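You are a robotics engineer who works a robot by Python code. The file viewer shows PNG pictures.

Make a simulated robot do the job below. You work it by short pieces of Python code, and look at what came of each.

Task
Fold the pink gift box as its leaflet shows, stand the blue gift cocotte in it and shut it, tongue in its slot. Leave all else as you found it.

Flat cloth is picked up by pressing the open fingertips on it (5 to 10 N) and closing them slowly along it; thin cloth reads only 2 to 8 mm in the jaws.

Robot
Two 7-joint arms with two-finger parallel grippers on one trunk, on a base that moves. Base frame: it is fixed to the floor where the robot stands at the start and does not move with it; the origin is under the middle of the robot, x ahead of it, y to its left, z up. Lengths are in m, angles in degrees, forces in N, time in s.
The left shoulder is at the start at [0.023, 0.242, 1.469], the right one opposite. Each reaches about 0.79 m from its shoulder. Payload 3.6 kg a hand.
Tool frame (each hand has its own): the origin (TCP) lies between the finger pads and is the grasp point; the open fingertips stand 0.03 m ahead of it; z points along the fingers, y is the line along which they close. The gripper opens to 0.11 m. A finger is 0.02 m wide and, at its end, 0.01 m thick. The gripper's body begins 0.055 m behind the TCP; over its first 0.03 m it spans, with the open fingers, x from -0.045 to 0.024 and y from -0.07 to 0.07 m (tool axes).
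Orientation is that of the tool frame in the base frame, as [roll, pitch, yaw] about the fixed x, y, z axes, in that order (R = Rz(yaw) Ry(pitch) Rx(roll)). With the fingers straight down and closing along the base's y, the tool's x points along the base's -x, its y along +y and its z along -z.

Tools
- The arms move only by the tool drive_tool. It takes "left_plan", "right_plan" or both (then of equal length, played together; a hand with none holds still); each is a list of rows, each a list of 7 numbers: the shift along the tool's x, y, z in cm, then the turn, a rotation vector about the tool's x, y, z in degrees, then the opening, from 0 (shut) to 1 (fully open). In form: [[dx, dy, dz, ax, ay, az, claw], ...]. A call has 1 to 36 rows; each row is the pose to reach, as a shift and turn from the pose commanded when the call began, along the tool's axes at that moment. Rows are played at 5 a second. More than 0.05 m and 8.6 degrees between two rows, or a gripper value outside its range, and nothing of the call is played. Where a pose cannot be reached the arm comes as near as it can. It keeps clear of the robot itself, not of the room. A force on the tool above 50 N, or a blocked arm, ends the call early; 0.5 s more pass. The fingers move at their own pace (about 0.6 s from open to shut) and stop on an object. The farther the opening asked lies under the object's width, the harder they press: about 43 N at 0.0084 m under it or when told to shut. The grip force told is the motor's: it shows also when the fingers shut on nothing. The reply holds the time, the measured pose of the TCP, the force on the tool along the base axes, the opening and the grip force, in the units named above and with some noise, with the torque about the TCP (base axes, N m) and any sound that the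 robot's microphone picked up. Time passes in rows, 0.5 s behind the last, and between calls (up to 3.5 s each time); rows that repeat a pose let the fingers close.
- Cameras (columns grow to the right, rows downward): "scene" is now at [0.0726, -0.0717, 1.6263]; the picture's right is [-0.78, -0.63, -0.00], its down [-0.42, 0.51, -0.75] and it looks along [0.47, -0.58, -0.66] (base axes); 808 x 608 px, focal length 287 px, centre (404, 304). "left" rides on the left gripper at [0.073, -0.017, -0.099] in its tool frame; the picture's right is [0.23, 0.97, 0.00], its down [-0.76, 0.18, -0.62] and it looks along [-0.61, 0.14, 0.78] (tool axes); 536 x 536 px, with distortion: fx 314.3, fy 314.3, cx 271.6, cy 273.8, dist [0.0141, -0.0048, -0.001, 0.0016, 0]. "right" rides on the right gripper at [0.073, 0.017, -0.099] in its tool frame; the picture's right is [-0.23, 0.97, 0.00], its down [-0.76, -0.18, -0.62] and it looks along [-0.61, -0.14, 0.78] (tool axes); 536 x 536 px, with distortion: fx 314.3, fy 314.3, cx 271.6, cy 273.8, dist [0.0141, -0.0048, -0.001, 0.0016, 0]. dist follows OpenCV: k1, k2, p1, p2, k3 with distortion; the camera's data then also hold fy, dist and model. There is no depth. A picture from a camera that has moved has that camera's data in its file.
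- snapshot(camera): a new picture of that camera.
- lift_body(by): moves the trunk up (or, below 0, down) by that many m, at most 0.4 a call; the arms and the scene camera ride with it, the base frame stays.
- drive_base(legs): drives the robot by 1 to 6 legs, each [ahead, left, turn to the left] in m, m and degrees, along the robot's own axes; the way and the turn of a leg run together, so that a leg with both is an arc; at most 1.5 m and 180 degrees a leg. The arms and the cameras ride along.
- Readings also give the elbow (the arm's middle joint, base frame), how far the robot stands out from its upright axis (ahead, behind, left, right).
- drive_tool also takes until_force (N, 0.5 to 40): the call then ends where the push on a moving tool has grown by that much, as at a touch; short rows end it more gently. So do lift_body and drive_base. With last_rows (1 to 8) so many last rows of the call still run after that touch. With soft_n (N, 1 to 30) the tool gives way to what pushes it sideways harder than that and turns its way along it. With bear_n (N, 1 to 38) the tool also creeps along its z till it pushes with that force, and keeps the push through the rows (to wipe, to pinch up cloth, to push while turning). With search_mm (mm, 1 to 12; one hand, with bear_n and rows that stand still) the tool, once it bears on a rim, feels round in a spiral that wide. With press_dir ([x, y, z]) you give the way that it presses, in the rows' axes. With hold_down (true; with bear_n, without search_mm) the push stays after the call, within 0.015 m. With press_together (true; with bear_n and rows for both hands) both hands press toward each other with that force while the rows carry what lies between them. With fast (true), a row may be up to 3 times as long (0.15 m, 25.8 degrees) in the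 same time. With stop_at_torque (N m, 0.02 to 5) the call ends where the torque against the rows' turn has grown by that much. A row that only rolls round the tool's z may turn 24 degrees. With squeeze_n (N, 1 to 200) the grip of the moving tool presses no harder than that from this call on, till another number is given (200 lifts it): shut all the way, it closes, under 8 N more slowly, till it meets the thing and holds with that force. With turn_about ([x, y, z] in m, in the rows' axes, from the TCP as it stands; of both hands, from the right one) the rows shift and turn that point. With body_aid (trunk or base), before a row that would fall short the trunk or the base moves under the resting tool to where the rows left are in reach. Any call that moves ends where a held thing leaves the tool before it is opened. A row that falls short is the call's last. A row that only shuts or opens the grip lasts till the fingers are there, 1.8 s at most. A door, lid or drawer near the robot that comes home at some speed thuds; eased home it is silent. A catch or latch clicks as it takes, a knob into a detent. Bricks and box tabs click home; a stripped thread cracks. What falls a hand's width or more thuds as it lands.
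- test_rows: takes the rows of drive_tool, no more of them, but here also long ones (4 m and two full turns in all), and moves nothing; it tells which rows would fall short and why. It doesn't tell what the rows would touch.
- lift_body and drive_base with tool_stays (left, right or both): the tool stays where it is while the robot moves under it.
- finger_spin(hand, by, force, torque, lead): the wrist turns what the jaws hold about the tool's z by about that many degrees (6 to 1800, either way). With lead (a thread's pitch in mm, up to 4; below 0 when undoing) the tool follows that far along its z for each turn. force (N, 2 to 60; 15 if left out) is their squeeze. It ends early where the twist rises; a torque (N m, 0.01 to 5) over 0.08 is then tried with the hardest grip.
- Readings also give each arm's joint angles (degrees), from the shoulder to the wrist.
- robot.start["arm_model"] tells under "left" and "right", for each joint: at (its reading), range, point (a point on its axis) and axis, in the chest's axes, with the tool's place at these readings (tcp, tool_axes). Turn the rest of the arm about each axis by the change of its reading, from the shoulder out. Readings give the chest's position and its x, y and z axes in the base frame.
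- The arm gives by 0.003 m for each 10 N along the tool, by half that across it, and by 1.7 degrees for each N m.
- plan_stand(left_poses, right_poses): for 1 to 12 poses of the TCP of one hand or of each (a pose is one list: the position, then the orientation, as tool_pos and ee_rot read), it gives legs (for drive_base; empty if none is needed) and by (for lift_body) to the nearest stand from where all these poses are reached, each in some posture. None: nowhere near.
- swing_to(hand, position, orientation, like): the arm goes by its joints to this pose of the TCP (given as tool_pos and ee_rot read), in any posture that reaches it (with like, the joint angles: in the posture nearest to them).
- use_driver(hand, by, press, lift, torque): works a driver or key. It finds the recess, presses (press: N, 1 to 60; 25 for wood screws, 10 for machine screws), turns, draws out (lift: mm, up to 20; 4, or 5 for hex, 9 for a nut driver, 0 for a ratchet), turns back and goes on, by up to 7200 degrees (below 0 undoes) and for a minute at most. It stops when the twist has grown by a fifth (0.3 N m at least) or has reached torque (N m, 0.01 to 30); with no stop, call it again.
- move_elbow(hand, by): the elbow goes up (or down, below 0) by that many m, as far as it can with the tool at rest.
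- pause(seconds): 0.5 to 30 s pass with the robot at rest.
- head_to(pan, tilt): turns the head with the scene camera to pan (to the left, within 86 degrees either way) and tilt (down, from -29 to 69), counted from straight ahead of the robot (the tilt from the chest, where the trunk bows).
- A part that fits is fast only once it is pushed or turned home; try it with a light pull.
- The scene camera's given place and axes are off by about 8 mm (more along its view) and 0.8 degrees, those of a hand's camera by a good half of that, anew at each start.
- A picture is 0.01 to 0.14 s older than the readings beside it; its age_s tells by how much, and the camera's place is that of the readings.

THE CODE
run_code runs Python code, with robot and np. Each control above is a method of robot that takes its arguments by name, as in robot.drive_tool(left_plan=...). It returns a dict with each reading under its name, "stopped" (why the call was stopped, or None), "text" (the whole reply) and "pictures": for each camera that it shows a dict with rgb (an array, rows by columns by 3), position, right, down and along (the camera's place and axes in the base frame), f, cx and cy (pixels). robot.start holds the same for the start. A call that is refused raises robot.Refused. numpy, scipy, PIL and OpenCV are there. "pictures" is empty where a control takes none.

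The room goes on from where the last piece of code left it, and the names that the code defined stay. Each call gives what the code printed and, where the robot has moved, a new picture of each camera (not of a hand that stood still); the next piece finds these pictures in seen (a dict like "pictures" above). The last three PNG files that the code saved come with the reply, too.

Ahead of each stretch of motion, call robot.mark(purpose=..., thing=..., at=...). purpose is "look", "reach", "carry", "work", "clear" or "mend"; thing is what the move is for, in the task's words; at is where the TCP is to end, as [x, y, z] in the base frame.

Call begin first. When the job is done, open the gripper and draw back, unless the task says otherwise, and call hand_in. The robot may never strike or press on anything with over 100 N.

Request:
begin()

```text
The code runs in /workdir/runs/start0.
time: 0.0
left_tool_pos: [0.2823, -0.0406, 1.0401]
left_ee_rot: [-180.0, 0.1, -180.0]
left_ft_force: [-0.6, 0.2, 0.5]
left_moment: [-0.01, 0.01, -0.01]
left_opening: 0.1099
left_finger_force: 0.1
left_joint angles: [16.4, -3.8, -54.8, 94.4, 61.8, -135.4, 108.0]
left_elbow: [0.1241, 0.1994, 1.1772]
right_tool_pos: [0.1683, -0.6771, 1.1137]
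right_ee_rot: [-180.0, 0.0, -179.9]
right_ft_force: [-0.2, 0.1, -0.2]
right_moment: [0.02, 0.0, -0.02]
right_opening: 0.1098
right_finger_force: 0.1
right_joint angles: [-40.6, 55.4, 45.7, 83.2, 97.7, -104.2, 2.6]
right_elbow: [-0.0696, -0.5103, 1.3349]
trunk travel left (down, up): [-0.583, 0.18]
robot x, y, heading: [-0.0033, 0.0029, 0.1]
stands out: [0.337, 0.324, 0.303, 0.747]
chest position: [0.0033, 0.0003, 1.47]
chest axes: [[1.0, 0.0, -0.0094], [0.0, 1.0, 0.0003], [0.0094, -0.0003, 1.0]]
head pan, tilt: [-50.8, 41.5]
at 0 s; pictures: scene, right, left
```

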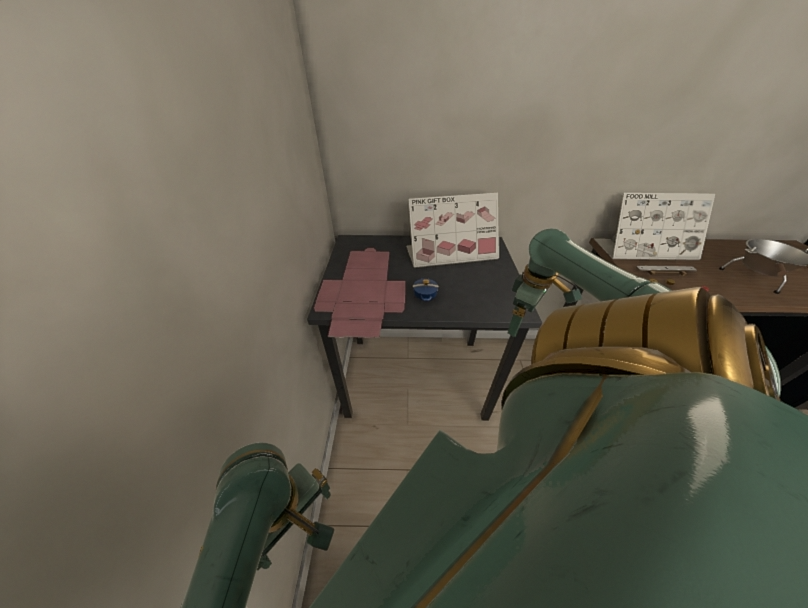

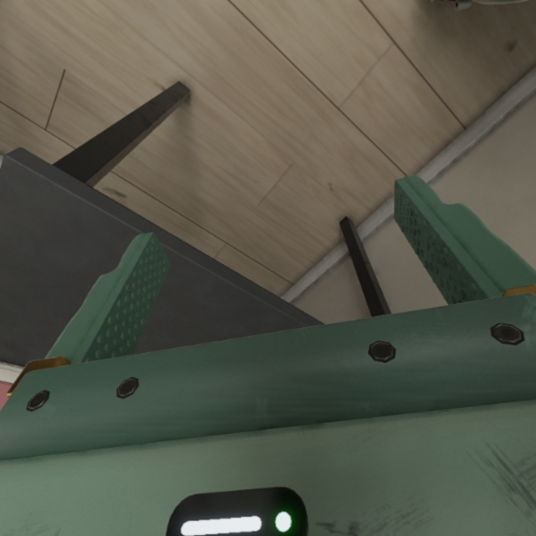

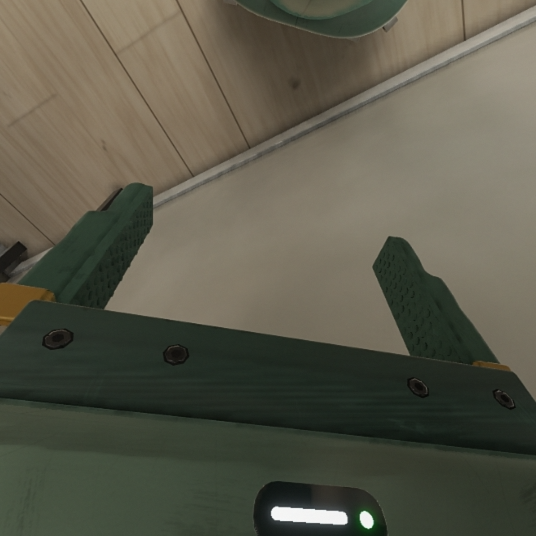

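```python
from PIL import Image
import json
print(robot.start.keys())
print(robot.start['text'])
print(robot.start['arm_model'])
p=robot.start['pictures']['scene']
print({k:v for k,v in p.items() if k!='rgb'})
im=Image.fromarray(p['rgb'])
im.crop((300,180,540,350)).resize((1440,1020),Image.LANCZOS).save('a.png')
im.crop((400,185,510,275)).resize((1320,1080),Image.BICUBIC).save('b.png')
```

```text
dict_keys(['stopped', 'text', 'time', 'left_tool_pos', 'left_ee_rot', 'left_ft_force', 'left_moment', 'left_opening', 'left_finger_force', 'left_joint angles', 'left_elbow', 'right_tool_pos', 'right_ee_rot', 'right_ft_force', 'right_moment', 'right_opening', 'right_finger_force', 'right_joint angles', 'right_elbow', 'trunk travel left (down, up)', 'robot x, y, heading', 'stands out', 'chest position', 'chest axes', 'head pan, tilt', 'pictures', 'arm_model'])
time: 0.0
left_tool_pos: [0.2823, -0.0406, 1.0401]
left_ee_rot: [-180.0, 0.1, -180.0]
left_ft_force: [-0.6, 0.2, 0.5]
left_moment: [-0.01, 0.01, -0.01]
left_opening: 0.1099
left_finger_force: 0.1
left_joint angles: [16.4, -3.8, -54.8, 94.4, 61.8, -135.4, 108.0]
left_elbow: [0.1241, 0.1994, 1.1772]
right_tool_pos: [0.1683, -0.6771, 1.1137]
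right_ee_rot: [-180.0, 0.0, -179.9]
right_ft_force: [-0.2, 0.1, -0.2]
right_moment: [0.02, 0.0, -0.02]
right_opening: 0.1098
right_finger_force: 0.1
right_joint angles: [-40.6, 55.4, 45.7, 83.2, 97.7, -104.2, 2.6]
right_elbow: [-0.0696, -0.5103, 1.3349]
trunk travel left (down, up): [-0.583, 0.18]
robot x, y, heading: [-0.0033, 0.0029, 0.1]
stands out: [0.337, 0.324, 0.303, 0.747]
chest position: [0.0033, 0.0003, 1.47]
chest axes: [[1.0, 0.0, -0.0094], [0.0, 1.0, 0.0003], [0.0094, -0.0003, 1.0]]
head pan, tilt: [-50.8, 41.5]
{'left': {'at': [16.37, -3.85, -54.81, 94.41, 61.79, -135.36, 108.01], 'range': [[-66.0, 170.0], [-23.0, 147.0], [-147.0, 147.0], [2.0, 144.0], [-164.0, 164.0], [-164.0, 164.0], [-172.0, 172.0]], 'point': [[0.0198, 0.1741, 0.0002], [0.0198, 0.2422, 0.0002], [0.0461, 0.2358, -0.0894], [0.1232, 0.1973, -0.2922], [0.18, 0.1191, -0.293], [0.2807, -0.0391, -0.2365], [0.2812, -0.0391, -0.2915]], 'axis': [[0.0, -1.0, 0.0003], [0.9594, 0.0001, 0.282], [-0.2814, 0.0674, 0.9572], [-0.795, -0.575, -0.1932], [-0.5142, 0.8078, -0.2883], [-0.8282, 0.2678, 0.4924], [-0.0093, 0.0002, 1.0]], 'slides': [False, False, False, False, False, False, False], 'tcp': [0.2825, -0.0391, -0.4265], 'tool_axes': [[-1.0, 0.0, -0.0093], [0.0, 1.0, -0.0002], [0.0093, -0.0002, -1.0]]}, 'right': {'at': [-40.62, 55.4, 45.71, 83.22, 97.65, -104.22, 2.62], 'range': [[-66.0, 170.0], [-23.0, 147.0], [-147.0, 147.0], [2.0, 144.0], [-164.0, 164.0], [-164.0, 164.0], [-172.0, 172.0]], 'point': [[0.0198, -0.1732, 0.0003], [0.0198, -0.2413, 0.0003], [-0.0148, -0.3183, -0.04], [-0.0689, -0.51, -0.1343], [-0.0032, -0.5786, -0.1521], [0.166, -0.6767, -0.1634], [0.1665, -0.6767, -0.2184]], 'axis': [[0.0, -1.0, 0.0003], [-0.7592, 0.0002, 0.6509], [-0.3696, -0.8233, -0.4308], [-0.1693, -0.3962, 0.9024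], [0.8636, -0.5009, -0.0578], [0.0439, -0.8652, -0.4995], [0.0092, -0.0004, -1.0]], 'slides': [False, False, False, False, False, False, False], 'tcp': [0.1677, -0.6768, -0.3534], 'tool_axes': [[-1.0, 0.0003, -0.0092], [0.0003, 1.0, -0.0004], [0.0092, -0.0004, -1.0]]}}
{'position': array([ 0.0726, -0.0717,  1.6263]), 'right': array([-7.753e-01, -6.315e-01, -1.000e-04]), 'down': array([-0.4187,  0.5141, -0.7486]), 'along': array([ 0.4728, -0.5804, -0.663 ]), 'f': 287.1, 'cx': 404.0, 'cy': 304.0, 'age_s': 0.04}
at 0 s; pictures: a.png, b.png
```

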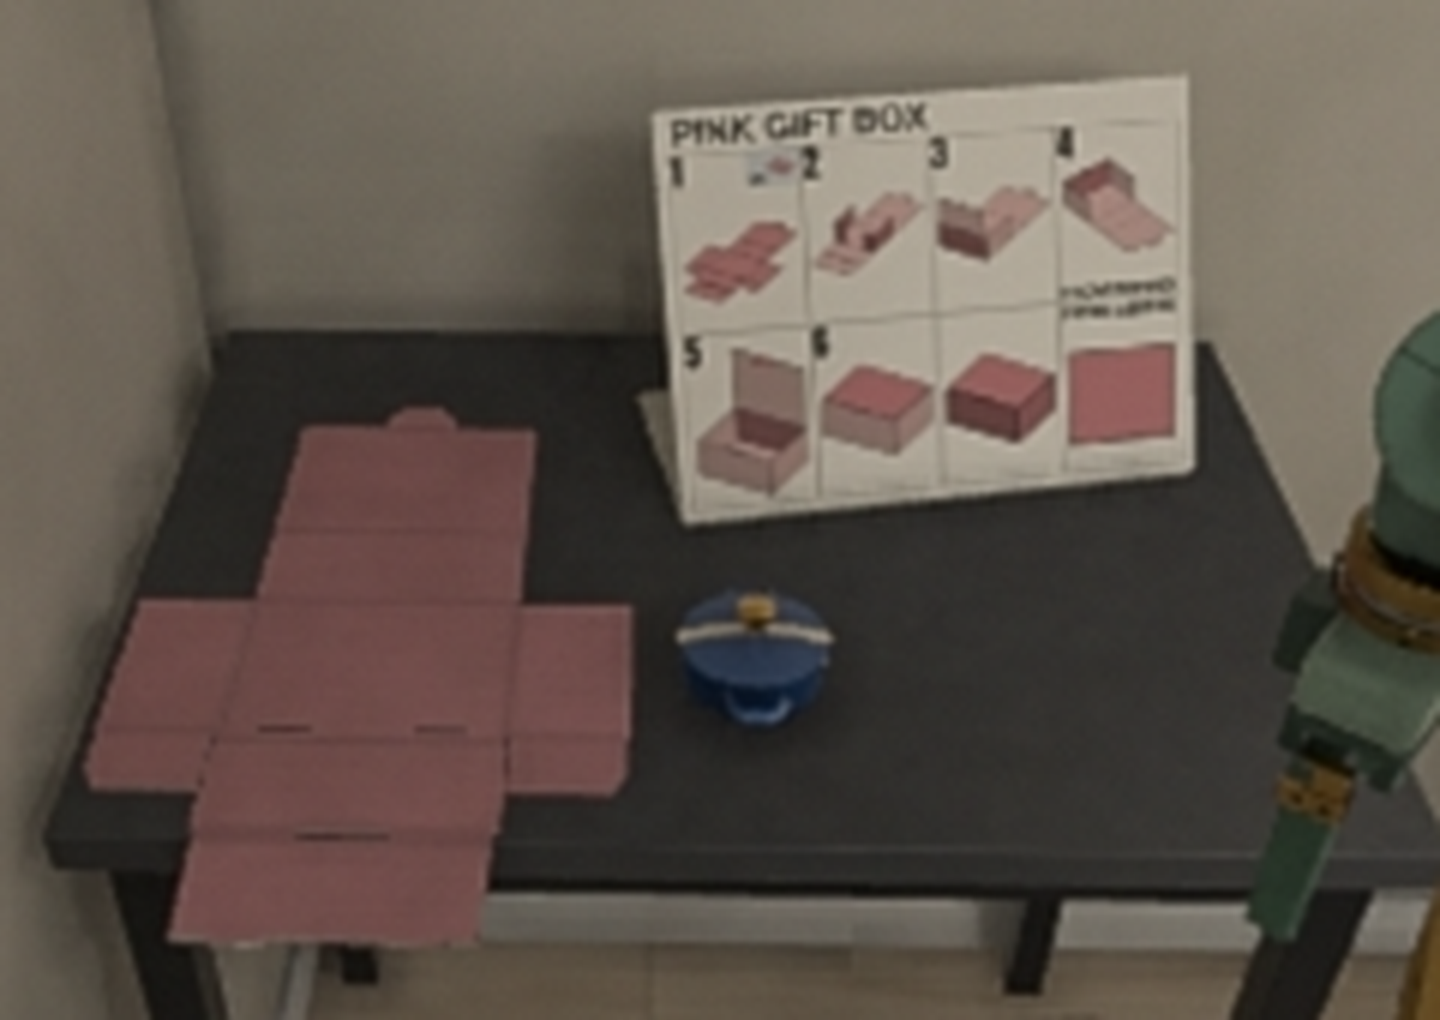

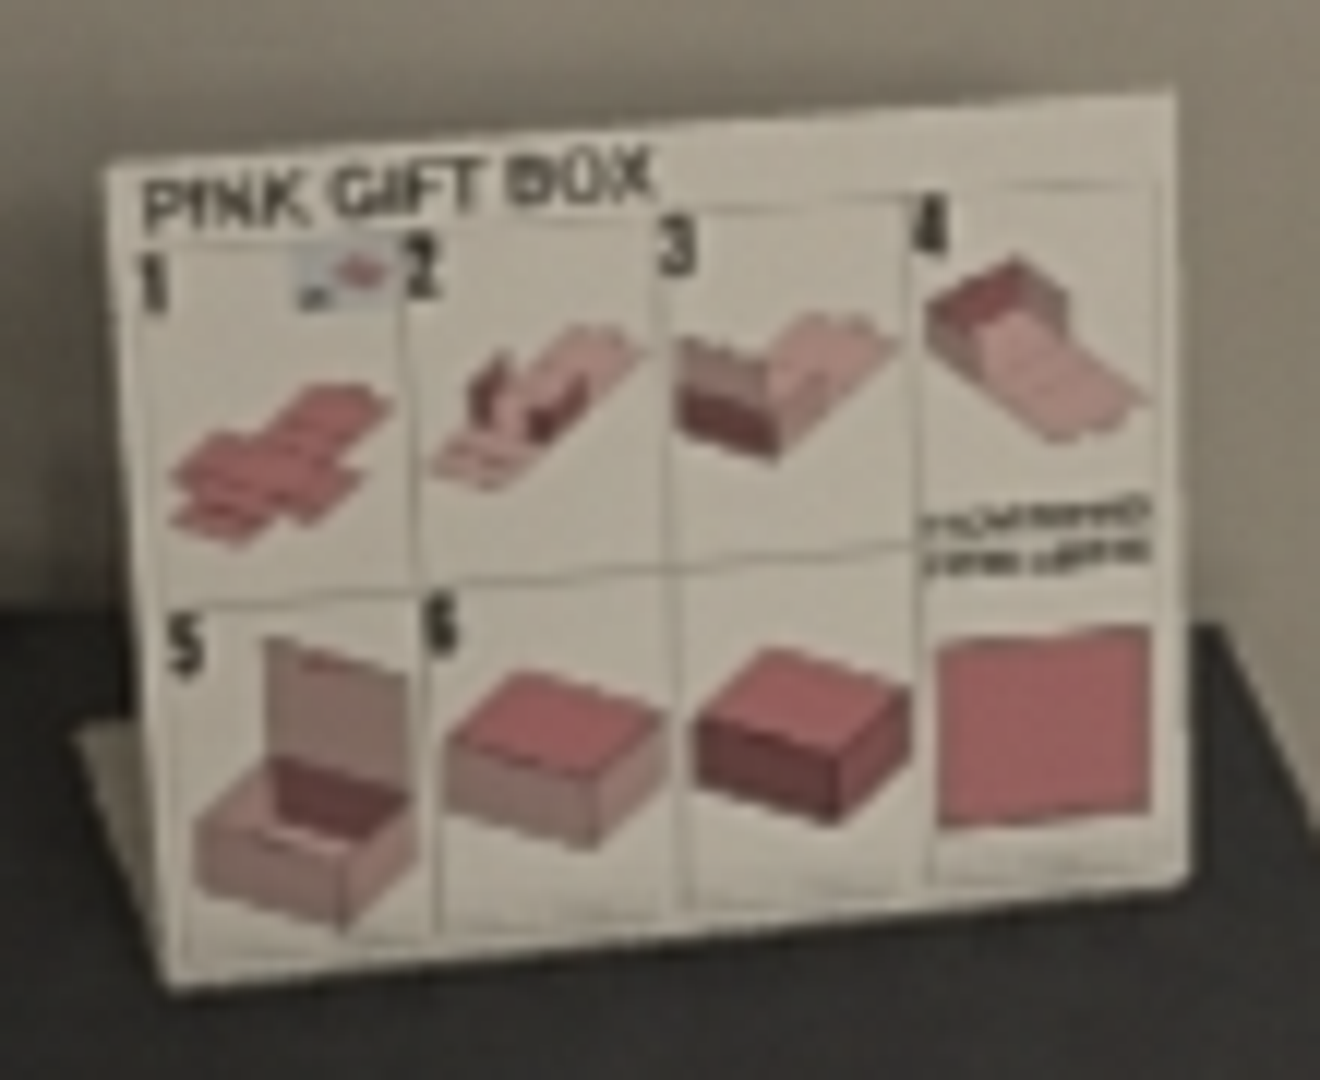

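```python
import cv2
from scipy.spatial.transform import Rotation as Rot
np.set_printoptions(precision=4,suppress=True,linewidth=160)
def ray(p,u,v):
    if 'dist' in p:
        K=np.array([[p['f'],0,p['cx']],[0,p.get('fy',p['f']),p['cy']],[0,0,1]])
        x,y=cv2.undistortPoints(np.array([[[u,v]]],float),K,np.array(p['dist'],float))[0,0]
    else:
        x=(u-p['cx'])/p['f'];y=(v-p['cy'])/p['f']
    d=x*np.array(p['right'])+y*np.array(p['down'])+np.array(p['along'])
    return np.array(p['position']),d/np.linalg.norm(d)
def onz(p,u,v,z):
    o,d=ray(p,u,v);return o+d*(z-o[2])/d[2]
def proj(p,X):
    X=np.atleast_2d(X)-np.array(p['position'])
    c=np.stack([X@np.array(p['right']),X@np.array(p['down']),X@np.array(p['along'])],1)
    if 'dist' in p:
        K=np.array([[p['f'],0,p['cx']],[0,p.get('fy',p['f']),p['cy']],[0,0,1]])
        return cv2.projectPoints(c,np.zeros(3),np.zeros(3),K,np.array(p['dist'],float))[0][:,0]
    return np.stack([p['cx']+p['f']*c[:,0]/c[:,2],p['cy']+p['f']*c[:,1]/c[:,2]],1)
def tri(obs):
    A=np.zeros((3,3));b=np.zeros(3)
    for p,u,v in obs:
        o,d=ray(p,u,v);M=np.eye(3)-np.outer(d,d);A+=M;b+=M@o
    X=np.linalg.solve(A,b)
    return X,[np.round(proj(p,X)[0]-[u,v],1) for p,u,v in obs]
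S0=robot.start['pictures']['scene'];R0=robot.start['pictures']['right'];L0=robot.start['pictures']['left']
print({k:v for k,v in R0.items() if k!='rgb'})
for n,uv in dict(fl=(348,417),fr=(485,419),bl=(360,343),br=(471,345),w1=(333,425),w2=(303,590),w3=(347,345),wb=(420,337)).items():
    print(n,onz(S0,*uv,0))
for z in (0.7,0.75,0.8,0.85):
    print(z,[onz(S0,*uv,z)[:2] for uv in [(308,320),(541,322),(337,235),(502,237)]])
print(tri([(S0,541,322),(R0,5,155)]))
print(onz(R0,185,88,0),onz(R0,345,219,0))
print(onz(L0,160,200,0),onz(L0,530,12,0))
im.crop((290,290,560,440)).resize((1620,900),Image.LANCZOS).save('a.png')
```

```text
{'position': array([ 0.0941, -0.6598,  1.2107]), 'right': array([ 0.2278,  0.9737, -0.0009]), 'down': array([ 0.7625, -0.1779,  0.622 ]), 'along': array([ 0.6055, -0.1424, -0.783 ]), 'f': 314.3, 'cx': 271.6, 'cy': 273.8, 'fy': 314.3, 'dist': array([ 0.0141, -0.0048, -0.001 ,  0.0016,  0.    ]), 'model': 'radial', 'age_s': 0.019}
fl [ 0.8525 -0.5046  0.    ]
fr [ 0.2184 -1.0051  0.    ]
bl [ 1.2099 -0.9517  0.    ]
br [ 0.5628 -1.4539  0.    ]
w1 [ 0.8838 -0.4167  0.    ]
w2 [0.4518 0.106  0.    ]
w3 [ 1.2702 -0.8778  0.    ]
wb [ 0.9008 -1.2799  0.    ]
0.7 [array([ 1.0042, -0.5194]), array([ 0.1725, -1.18  ]), array([ 1.5191, -1.139 ]), array([ 0.6528, -1.8091])]
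0.75 [array([ 0.9539, -0.4952]), array([ 0.1671, -1.1202]), array([ 1.441 , -1.0814]), array([ 0.6215, -1.7153])]
0.8 [array([ 0.9036, -0.4711]), array([ 0.1617, -1.0604]), array([ 1.363 , -1.0238]), array([ 0.5902, -1.6215])]
0.85 [array([ 0.8533, -0.4469]), array([ 0.1563, -1.0006]), array([ 1.2849, -0.9662]), array([ 0.5588, -1.5277])]
(array([ 0.1413, -0.9306,  0.9065]), [array([2.3, 1.5]), array([5.3, 9.7])])
[ 0.1942 -0.9818  0.    ] [ 0.8085 -0.5032  0.    ]
[ 0.8341 -0.3589  0.    ] [0.0326 0.631  0.    ]
at 0 s; pictures: a.png
```

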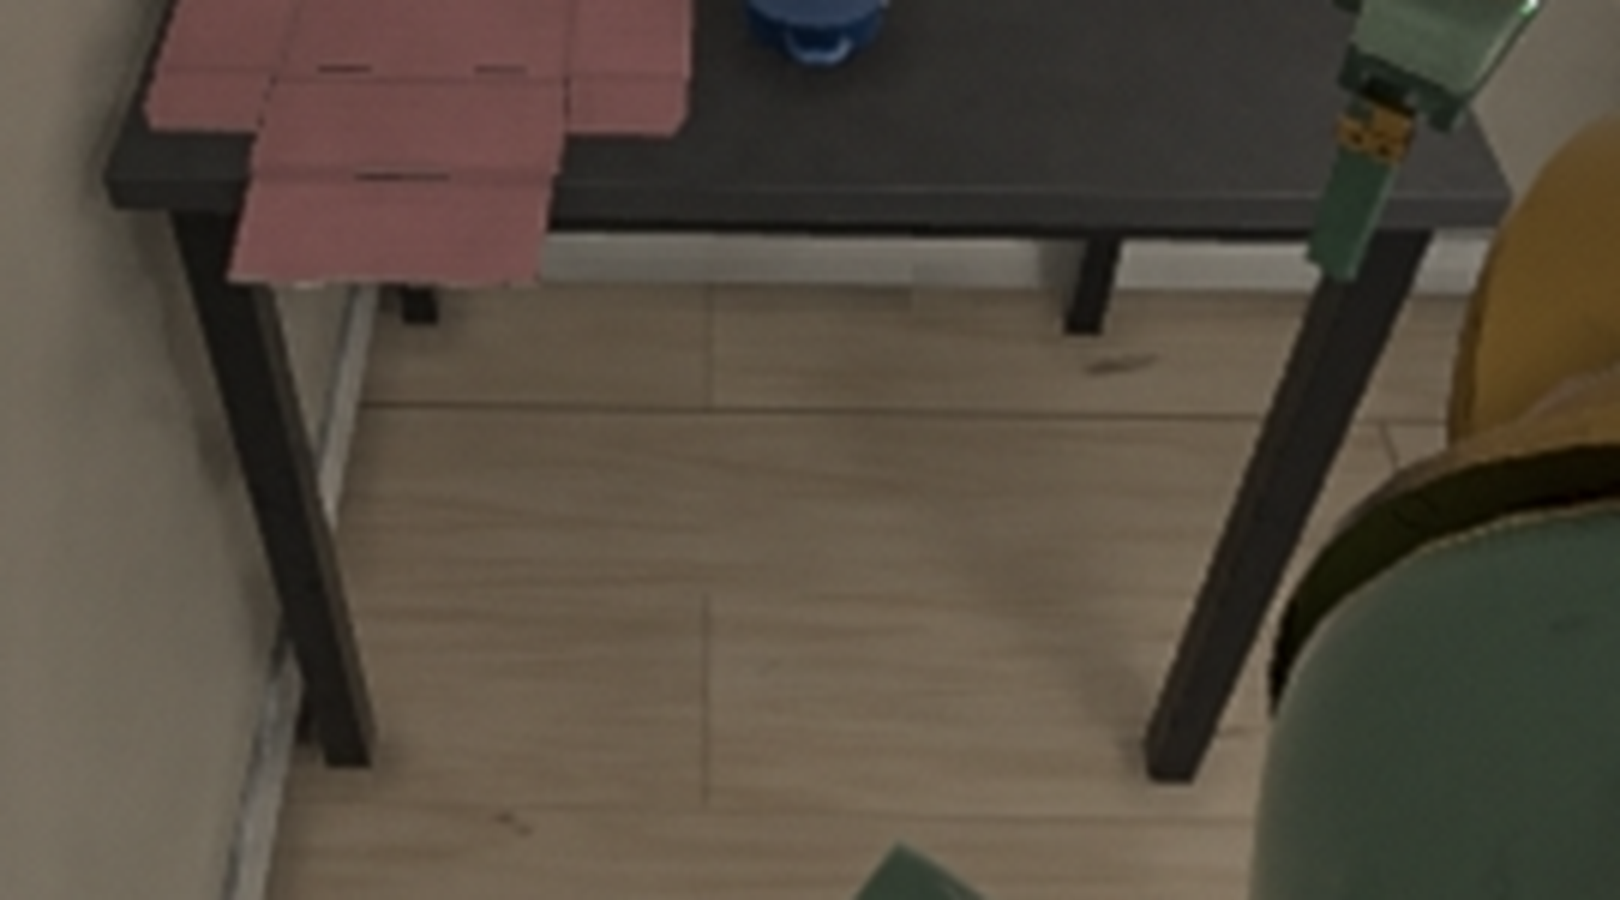

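```python
H=np.radians(-51.5)
def Rz(a): return np.array([[np.cos(a),-np.sin(a),0],[np.sin(a),np.cos(a),0],[0,0,1]])
def T(X): return np.array(X)@Rz(H)
pts=dict(lidL=(303,428),lidR=(537,432),tong=(423,406),lhL=(277,528),lhR=(530,533),bL=(257,600),bR=(521,604),sLb=(140,602),sRb=(632,607),fL=(215,737),fR=(506,740),sLf=(95,733),sRf=(630,738),eL=(92,790),eR=(620,795),tL=(192,830),tR=(498,835),iL=(170,940),iR=(478,943),coc=(755,690),lfL=(688,522),lfR=(1195,472),lfb=(640,395),tfl=(48,838),tbl=(228,332),tbr=(1212,342))
for n,(u,v) in pts.items(): print(n,T(onz(S0,300+u/6,180+v/6,0.85)))
for uv in [(333,425),(303,590),(347,345),(420,337)]: print(T(onz(S0,*uv,0)))
for uv in [(592,239),(808,315),(742,313)]: print(T(onz(S0,*uv,0.85)))
print(T(robot.start['left_tool_pos']),T(robot.start['right_tool_pos']))
import inspect
print([m for m in dir(robot) if not m.startswith('_')])
```

```text
lidL [1.3832 0.3023 0.85  ]
lidR [1.379  0.1014 0.85  ]
tong [1.4209 0.203  0.85  ]
lhL [1.2326 0.3001 0.85  ]
lhR [1.228  0.0994 0.85  ]
bL [1.1376 0.2997 0.85  ]
bR [1.1349 0.1013 0.85  ]
sLb [1.1341 0.387  0.85  ]
sRb [1.1321 0.0182 0.85  ]
fL [0.9818 0.3017 0.85  ]
fR [0.981  0.1028 0.85  ]
sLf [0.985  0.3847 0.85  ]
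sRf [0.984  0.0184 0.85  ]
eL [0.928  0.3729 0.85  ]
eR [0.9272 0.0244 0.85  ]
tL [0.8911 0.2994 0.85  ]
tR [0.8888 0.1022 0.85  ]
iL [0.7966 0.2938 0.85  ]
iR [0.7963 0.1081 0.85  ]
coc [ 1.0362 -0.0693  0.85  ]
lfL [ 1.2447 -0.0254  0.85  ]
lfR [ 1.3225 -0.4459  0.85  ]
lfb [1.4418 0.0137 0.85  ]
tfl [0.8828 0.3901 0.85  ]
tbl [1.5522 0.3978 0.85  ]
tbr [ 1.5435 -0.5137  0.85  ]
[0.8763 0.4323 0.    ]
[0.1983 0.4195 0.    ]
[1.4777 0.4476 0.    ]
[ 1.5625 -0.0918  0.    ]
[ 1.5266 -1.0012  0.85  ]
[ 0.931  -1.5572  0.85  ]
[ 0.9396 -1.3092  0.85  ]
[0.2075 0.1957 1.0401] [ 0.6347 -0.2898  1.1137]
['Refused', 'start']
at 0 s; pictures: none, as the robot has not moved
```

```python
for z in (0.05,0.15,0.25):
    print(z,[onz(L0,*uv,z)[:2] for uv in [(240,5),(275,22),(320,36),(355,37),(385,25),(405,3)]])
    print(z,[onz(R0,*uv,z)[:2] for uv in [(435,2),(460,8),(500,4),(528,0)]])
Image.fromarray(L0['rgb']).crop((200,0,440,80)).resize((1440,480),Image.LANCZOS).save('a.png')
AM=robot.start['arm_model']
for s in ('left','right'):
    P=np.array(AM[s]['point']);A=np.array(AM[s]['axis'])
    print(s,np.linalg.norm(P[3]-P[1]),np.linalg.norm(P[5]-P[3]),np.linalg.norm(np.array(AM[s]['tcp'])-P[5]),[round(np.degrees(np.arccos(A[i]@A[i+1])),1) for i in range(6)])
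def W(X): return Rz(H)@np.array(X,float)
print(robot.plan_stand(left_poses=[list(W([1.06,0.25,0.88]))+[180,0,180-51.5],list(W([1.06,0.38,0.88]))+[180,0,180-51.5]],right_poses=[list(W([1.06,0.2,0.88]))+[180,0,180-51.5],list(W([1.06,0.0,0.88]))+[180,0,180-51.5]]))
```

```text
0.05 [array([ 0.197 , -0.1467]), array([ 0.2097, -0.0492]), array([0.2108, 0.0783]), array([0.1915, 0.1727]), array([0.1495, 0.2413]), array([0.0968, 0.2718])]
0.05 [array([ 0.1574, -0.2113]), array([ 0.187 , -0.1424]), array([ 0.2038, -0.0359]), array([0.2127, 0.0373])]
0.15 [array([ 0.1981, -0.1384]), array([ 0.2096, -0.0499]), array([0.2107, 0.0658]), array([0.1931, 0.1516]), array([0.155 , 0.2138]), array([0.1071, 0.2415])]
0.15 [array([ 0.1519, -0.2499]), array([ 0.179, -0.187]), array([ 0.1943, -0.0896]), array([ 0.2024, -0.0228])]
0.25 [array([ 0.1991, -0.1302]), array([ 0.2095, -0.0506]), array([0.2105, 0.0534]), array([0.1947, 0.1305]), array([0.1604, 0.1864]), array([0.1174, 0.2113])]
0.25 [array([ 0.1465, -0.2886]), array([ 0.171 , -0.2315]), array([ 0.1849, -0.1434]), array([ 0.1922, -0.0828])]
left 0.31337729656118996 0.28947141482364025 0.19000852612448738 [np.float64(90.0), np.float64(90.0), np.float64(90.0), np.float64(90.0), np.float64(60.0), np.float64(60.0)]
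right 0.3133441239276716 0.2895059757587052 0.19000763142568775 [np.float64(90.0), np.float64(90.0), np.float64(90.0), np.float64(90.0), np.float64(60.0), np.float64(60.0)]
{'stopped': None, 'text': 'legs: [[0.45, -0.45, 0.0], [0.0, 0.0, -30.0]]\nby: -0.3', 'legs': [[0.45, -0.45, 0.0], [0.0, 0.0, -30.0]], 'by': -0.3, 'pictures': {}}
at 0 s; pictures: scene, a.png
```

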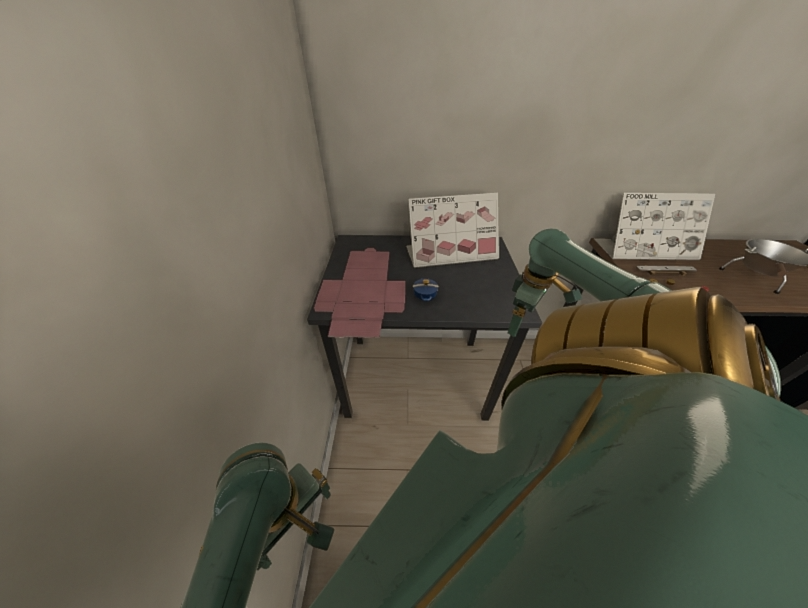

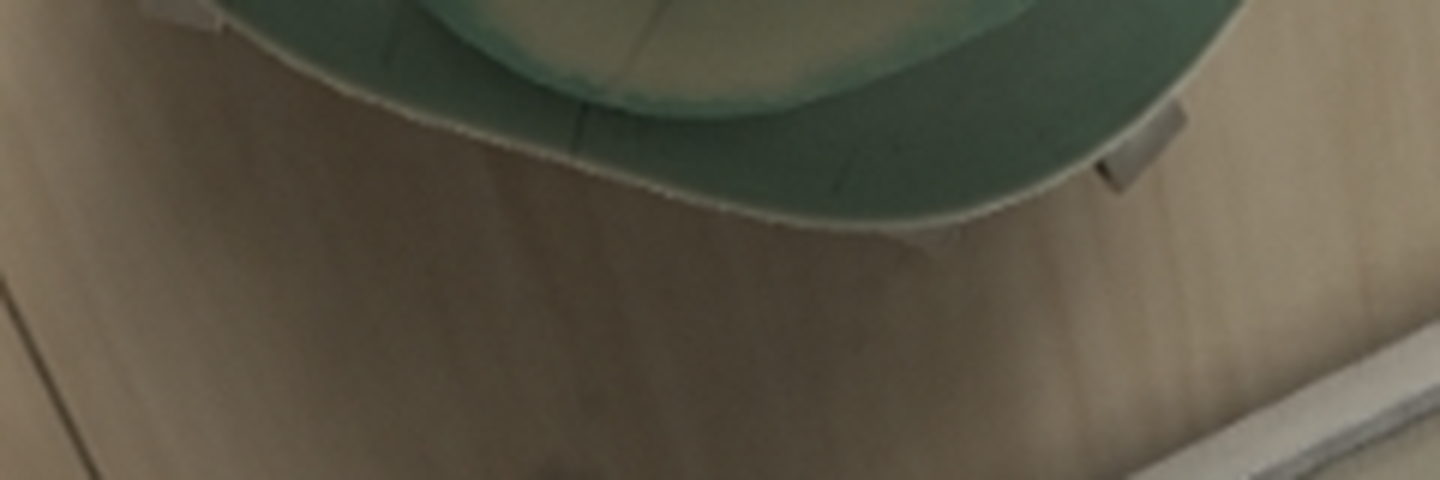

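```python
arc=[(200+u/6,v/6) for u,v in [(420,0),(500,62),(600,103),(700,120),(800,110),(900,75),(980,35),(1035,0)]]
for z in (0.25,0.5,0.7):
    Q=np.array([onz(L0,*uv,z)[:2] for uv in arc])
    c=np.linalg.lstsq(np.c_[2*Q,np.ones(len(Q))],(Q**2).sum(1),rcond=None)[0]
    print(z,c[:2],np.sqrt(c[2]+c[0]**2+c[1]**2),Q[:,0].max())
```

```text
0.25 [-0.0084 -0.0018] 0.19774008820209082 0.18940715464313612
0.5 [ 0.0528 -0.0173] 0.14206374846729827 0.19489562332115837
0.7 [ 0.1017 -0.0297] 0.09752267667946368 0.1992863982635762
at 0 s; pictures: none, as the robot has not moved
```

```python
goal=W([0.62,0.04,0])
d=Rz(np.radians(-31.5)).T@goal
robot.mark(purpose="reach",thing="pink gift box",at=list(goal+Rz(np.radians(-31.5))@np.array(robot.start['left_tool_pos'])))
r=robot.drive_base(legs=[[0,0,-31.5],[float(d[0]),float(d[1]),0]])
print(r['text'])
r=robot.head_to(pan=-8,tilt=58)
print(r['text'])
```

```text
time: 7.2
left_tool_pos: [0.6406, -0.6349, 1.0397]
left_ee_rot: [-180.0, -0.1, 148.8]
left_ft_force: [-0.9, -0.1, -0.4]
left_moment: [-0.01, 0.02, 0.0]
left_opening: 0.1099
left_finger_force: 0.1
left_joint angles: [16.4, -3.9, -54.8, 94.4, 61.8, -135.3, 108.0]
left_elbow: [0.6307, -0.3488, 1.1756]
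right_tool_pos: [0.214, -1.1207, 1.1137]
right_ee_rot: [180.0, 0.1, 148.8]
right_ft_force: [0.0, -0.4, -0.1]
right_moment: [0.0, -0.02, 0.03]
right_opening: 0.1098
right_finger_force: 0.2
right_joint angles: [-40.6, 55.4, 45.7, 83.2, 97.7, -104.2, 2.6]
right_elbow: [0.0988, -0.8562, 1.3365]
trunk travel left (down, up): [-0.583, 0.18]
robot x, y, heading: [0.4184, -0.4527, -31.1]
stands out: [0.337, 0.301, 0.303, 0.747]
chest position: [0.4237, -0.4556, 1.4698]
chest axes: [[0.8556, -0.5176, -0.0092], [0.5176, 0.8556, 0.0002], [0.0078, -0.0049, 1.0]]
head pan, tilt: [-50.8, 41.5]
time: 8.7
left_tool_pos: [0.6405, -0.6348, 1.0397]
left_ee_rot: [-180.0, -0.1, 148.8]
left_ft_force: [-0.2, 0.9, -1.0]
left_moment: [0.0, -0.01, -0.02]
left_opening: 0.1099
left_finger_force: 0.2
left_joint angles: [16.4, -3.9, -54.8, 94.4, 61.8, -135.3, 108.0]
left_elbow: [0.63, -0.3502, 1.1758]
right_tool_pos: [0.2139, -1.1207, 1.1136]
right_ee_rot: [180.0, 0.1, 148.8]
right_ft_force: [0.2, -0.1, -0.3]
right_moment: [-0.03, 0.02, -0.01]
right_opening: 0.1098
right_finger_force: 0.0
right_joint angles: [-40.6, 55.4, 45.7, 83.2, 97.7, -104.2, 2.6]
right_elbow: [0.0969, -0.8579, 1.336]
trunk travel left (down, up): [-0.583, 0.18]
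robot x, y, heading: [0.4183, -0.4525, -31.1]
stands out: [0.337, 0.301, 0.303, 0.747]
chest position: [0.4236, -0.4557, 1.4698]
chest axes: [[0.8556, -0.5176, -0.0094], [0.5176, 0.8556, 0.0003], [0.0079, -0.0051, 1.0]]
head pan, tilt: [-8.1, 58.0]
at 9 s; pictures: scene, right, left
```

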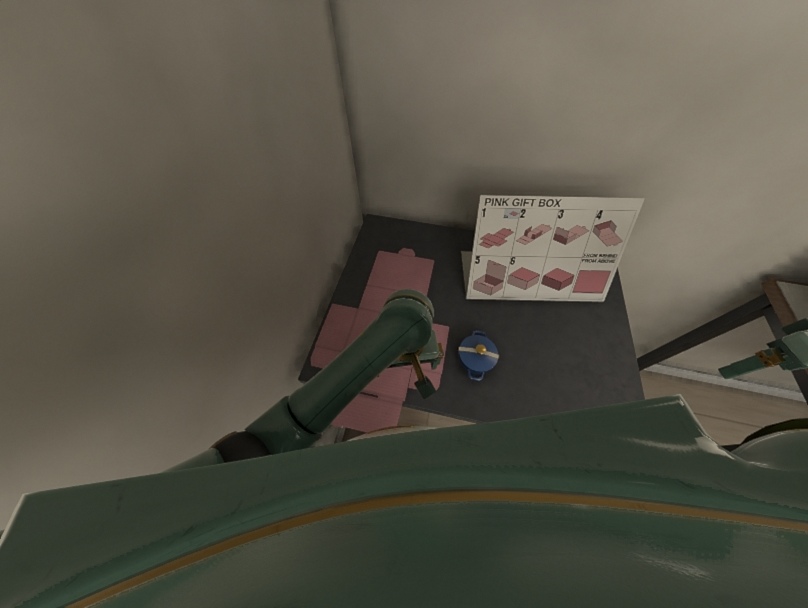

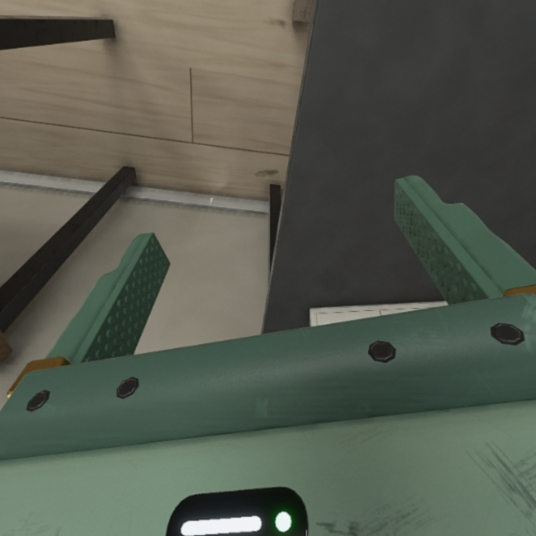

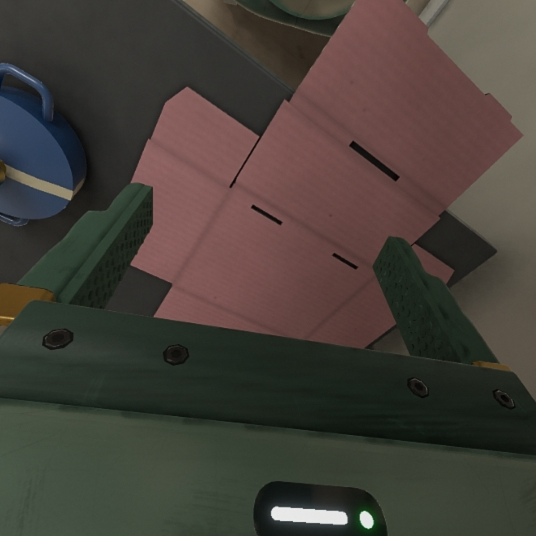

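```python
def snap(c,n=1):
    ps=[robot.snapshot(camera=c)['pictures'][c] for _ in range(n)]
    p=dict(ps[-1]);p['rgb']=np.mean([q['rgb'] for q in ps],0).round().astype(np.uint8);return p
def crop(p,box,s,fn,gain=1.0,pts=None,lines=None):
    a=np.clip(p['rgb'].astype(float)*gain,0,255).astype(np.uint8)
    im=np.array(Image.fromarray(a).crop(box).resize((int((box[2]-box[0])*s),int((box[3]-box[1])*s)),Image.BICUBIC))
    f=lambda q:(int(round((q[0]-box[0]+.5)*s)),int(round((q[1]-box[1]+.5)*s)))
    if pts is not None:
        for q in pts: cv2.circle(im,f(q),3,(0,255,0),-1)
    if lines is not None:
        for a_,b_ in lines: cv2.line(im,f(a_),f(b_),(255,255,0),1)
    Image.fromarray(im).save(fn)
S1=snap('scene',4);L1=snap('left',4);R1=seen['right']
crop(S1,(460,190,650,310),8,'a.png',1.3)
crop(L1,(100,0,536,360),3.5,'b.png',1.5)
crop(S1,(290,230,520,440),6,'c.png',1.6)
```

```text
at 9 s; pictures: a.png, b.png, c.png
```

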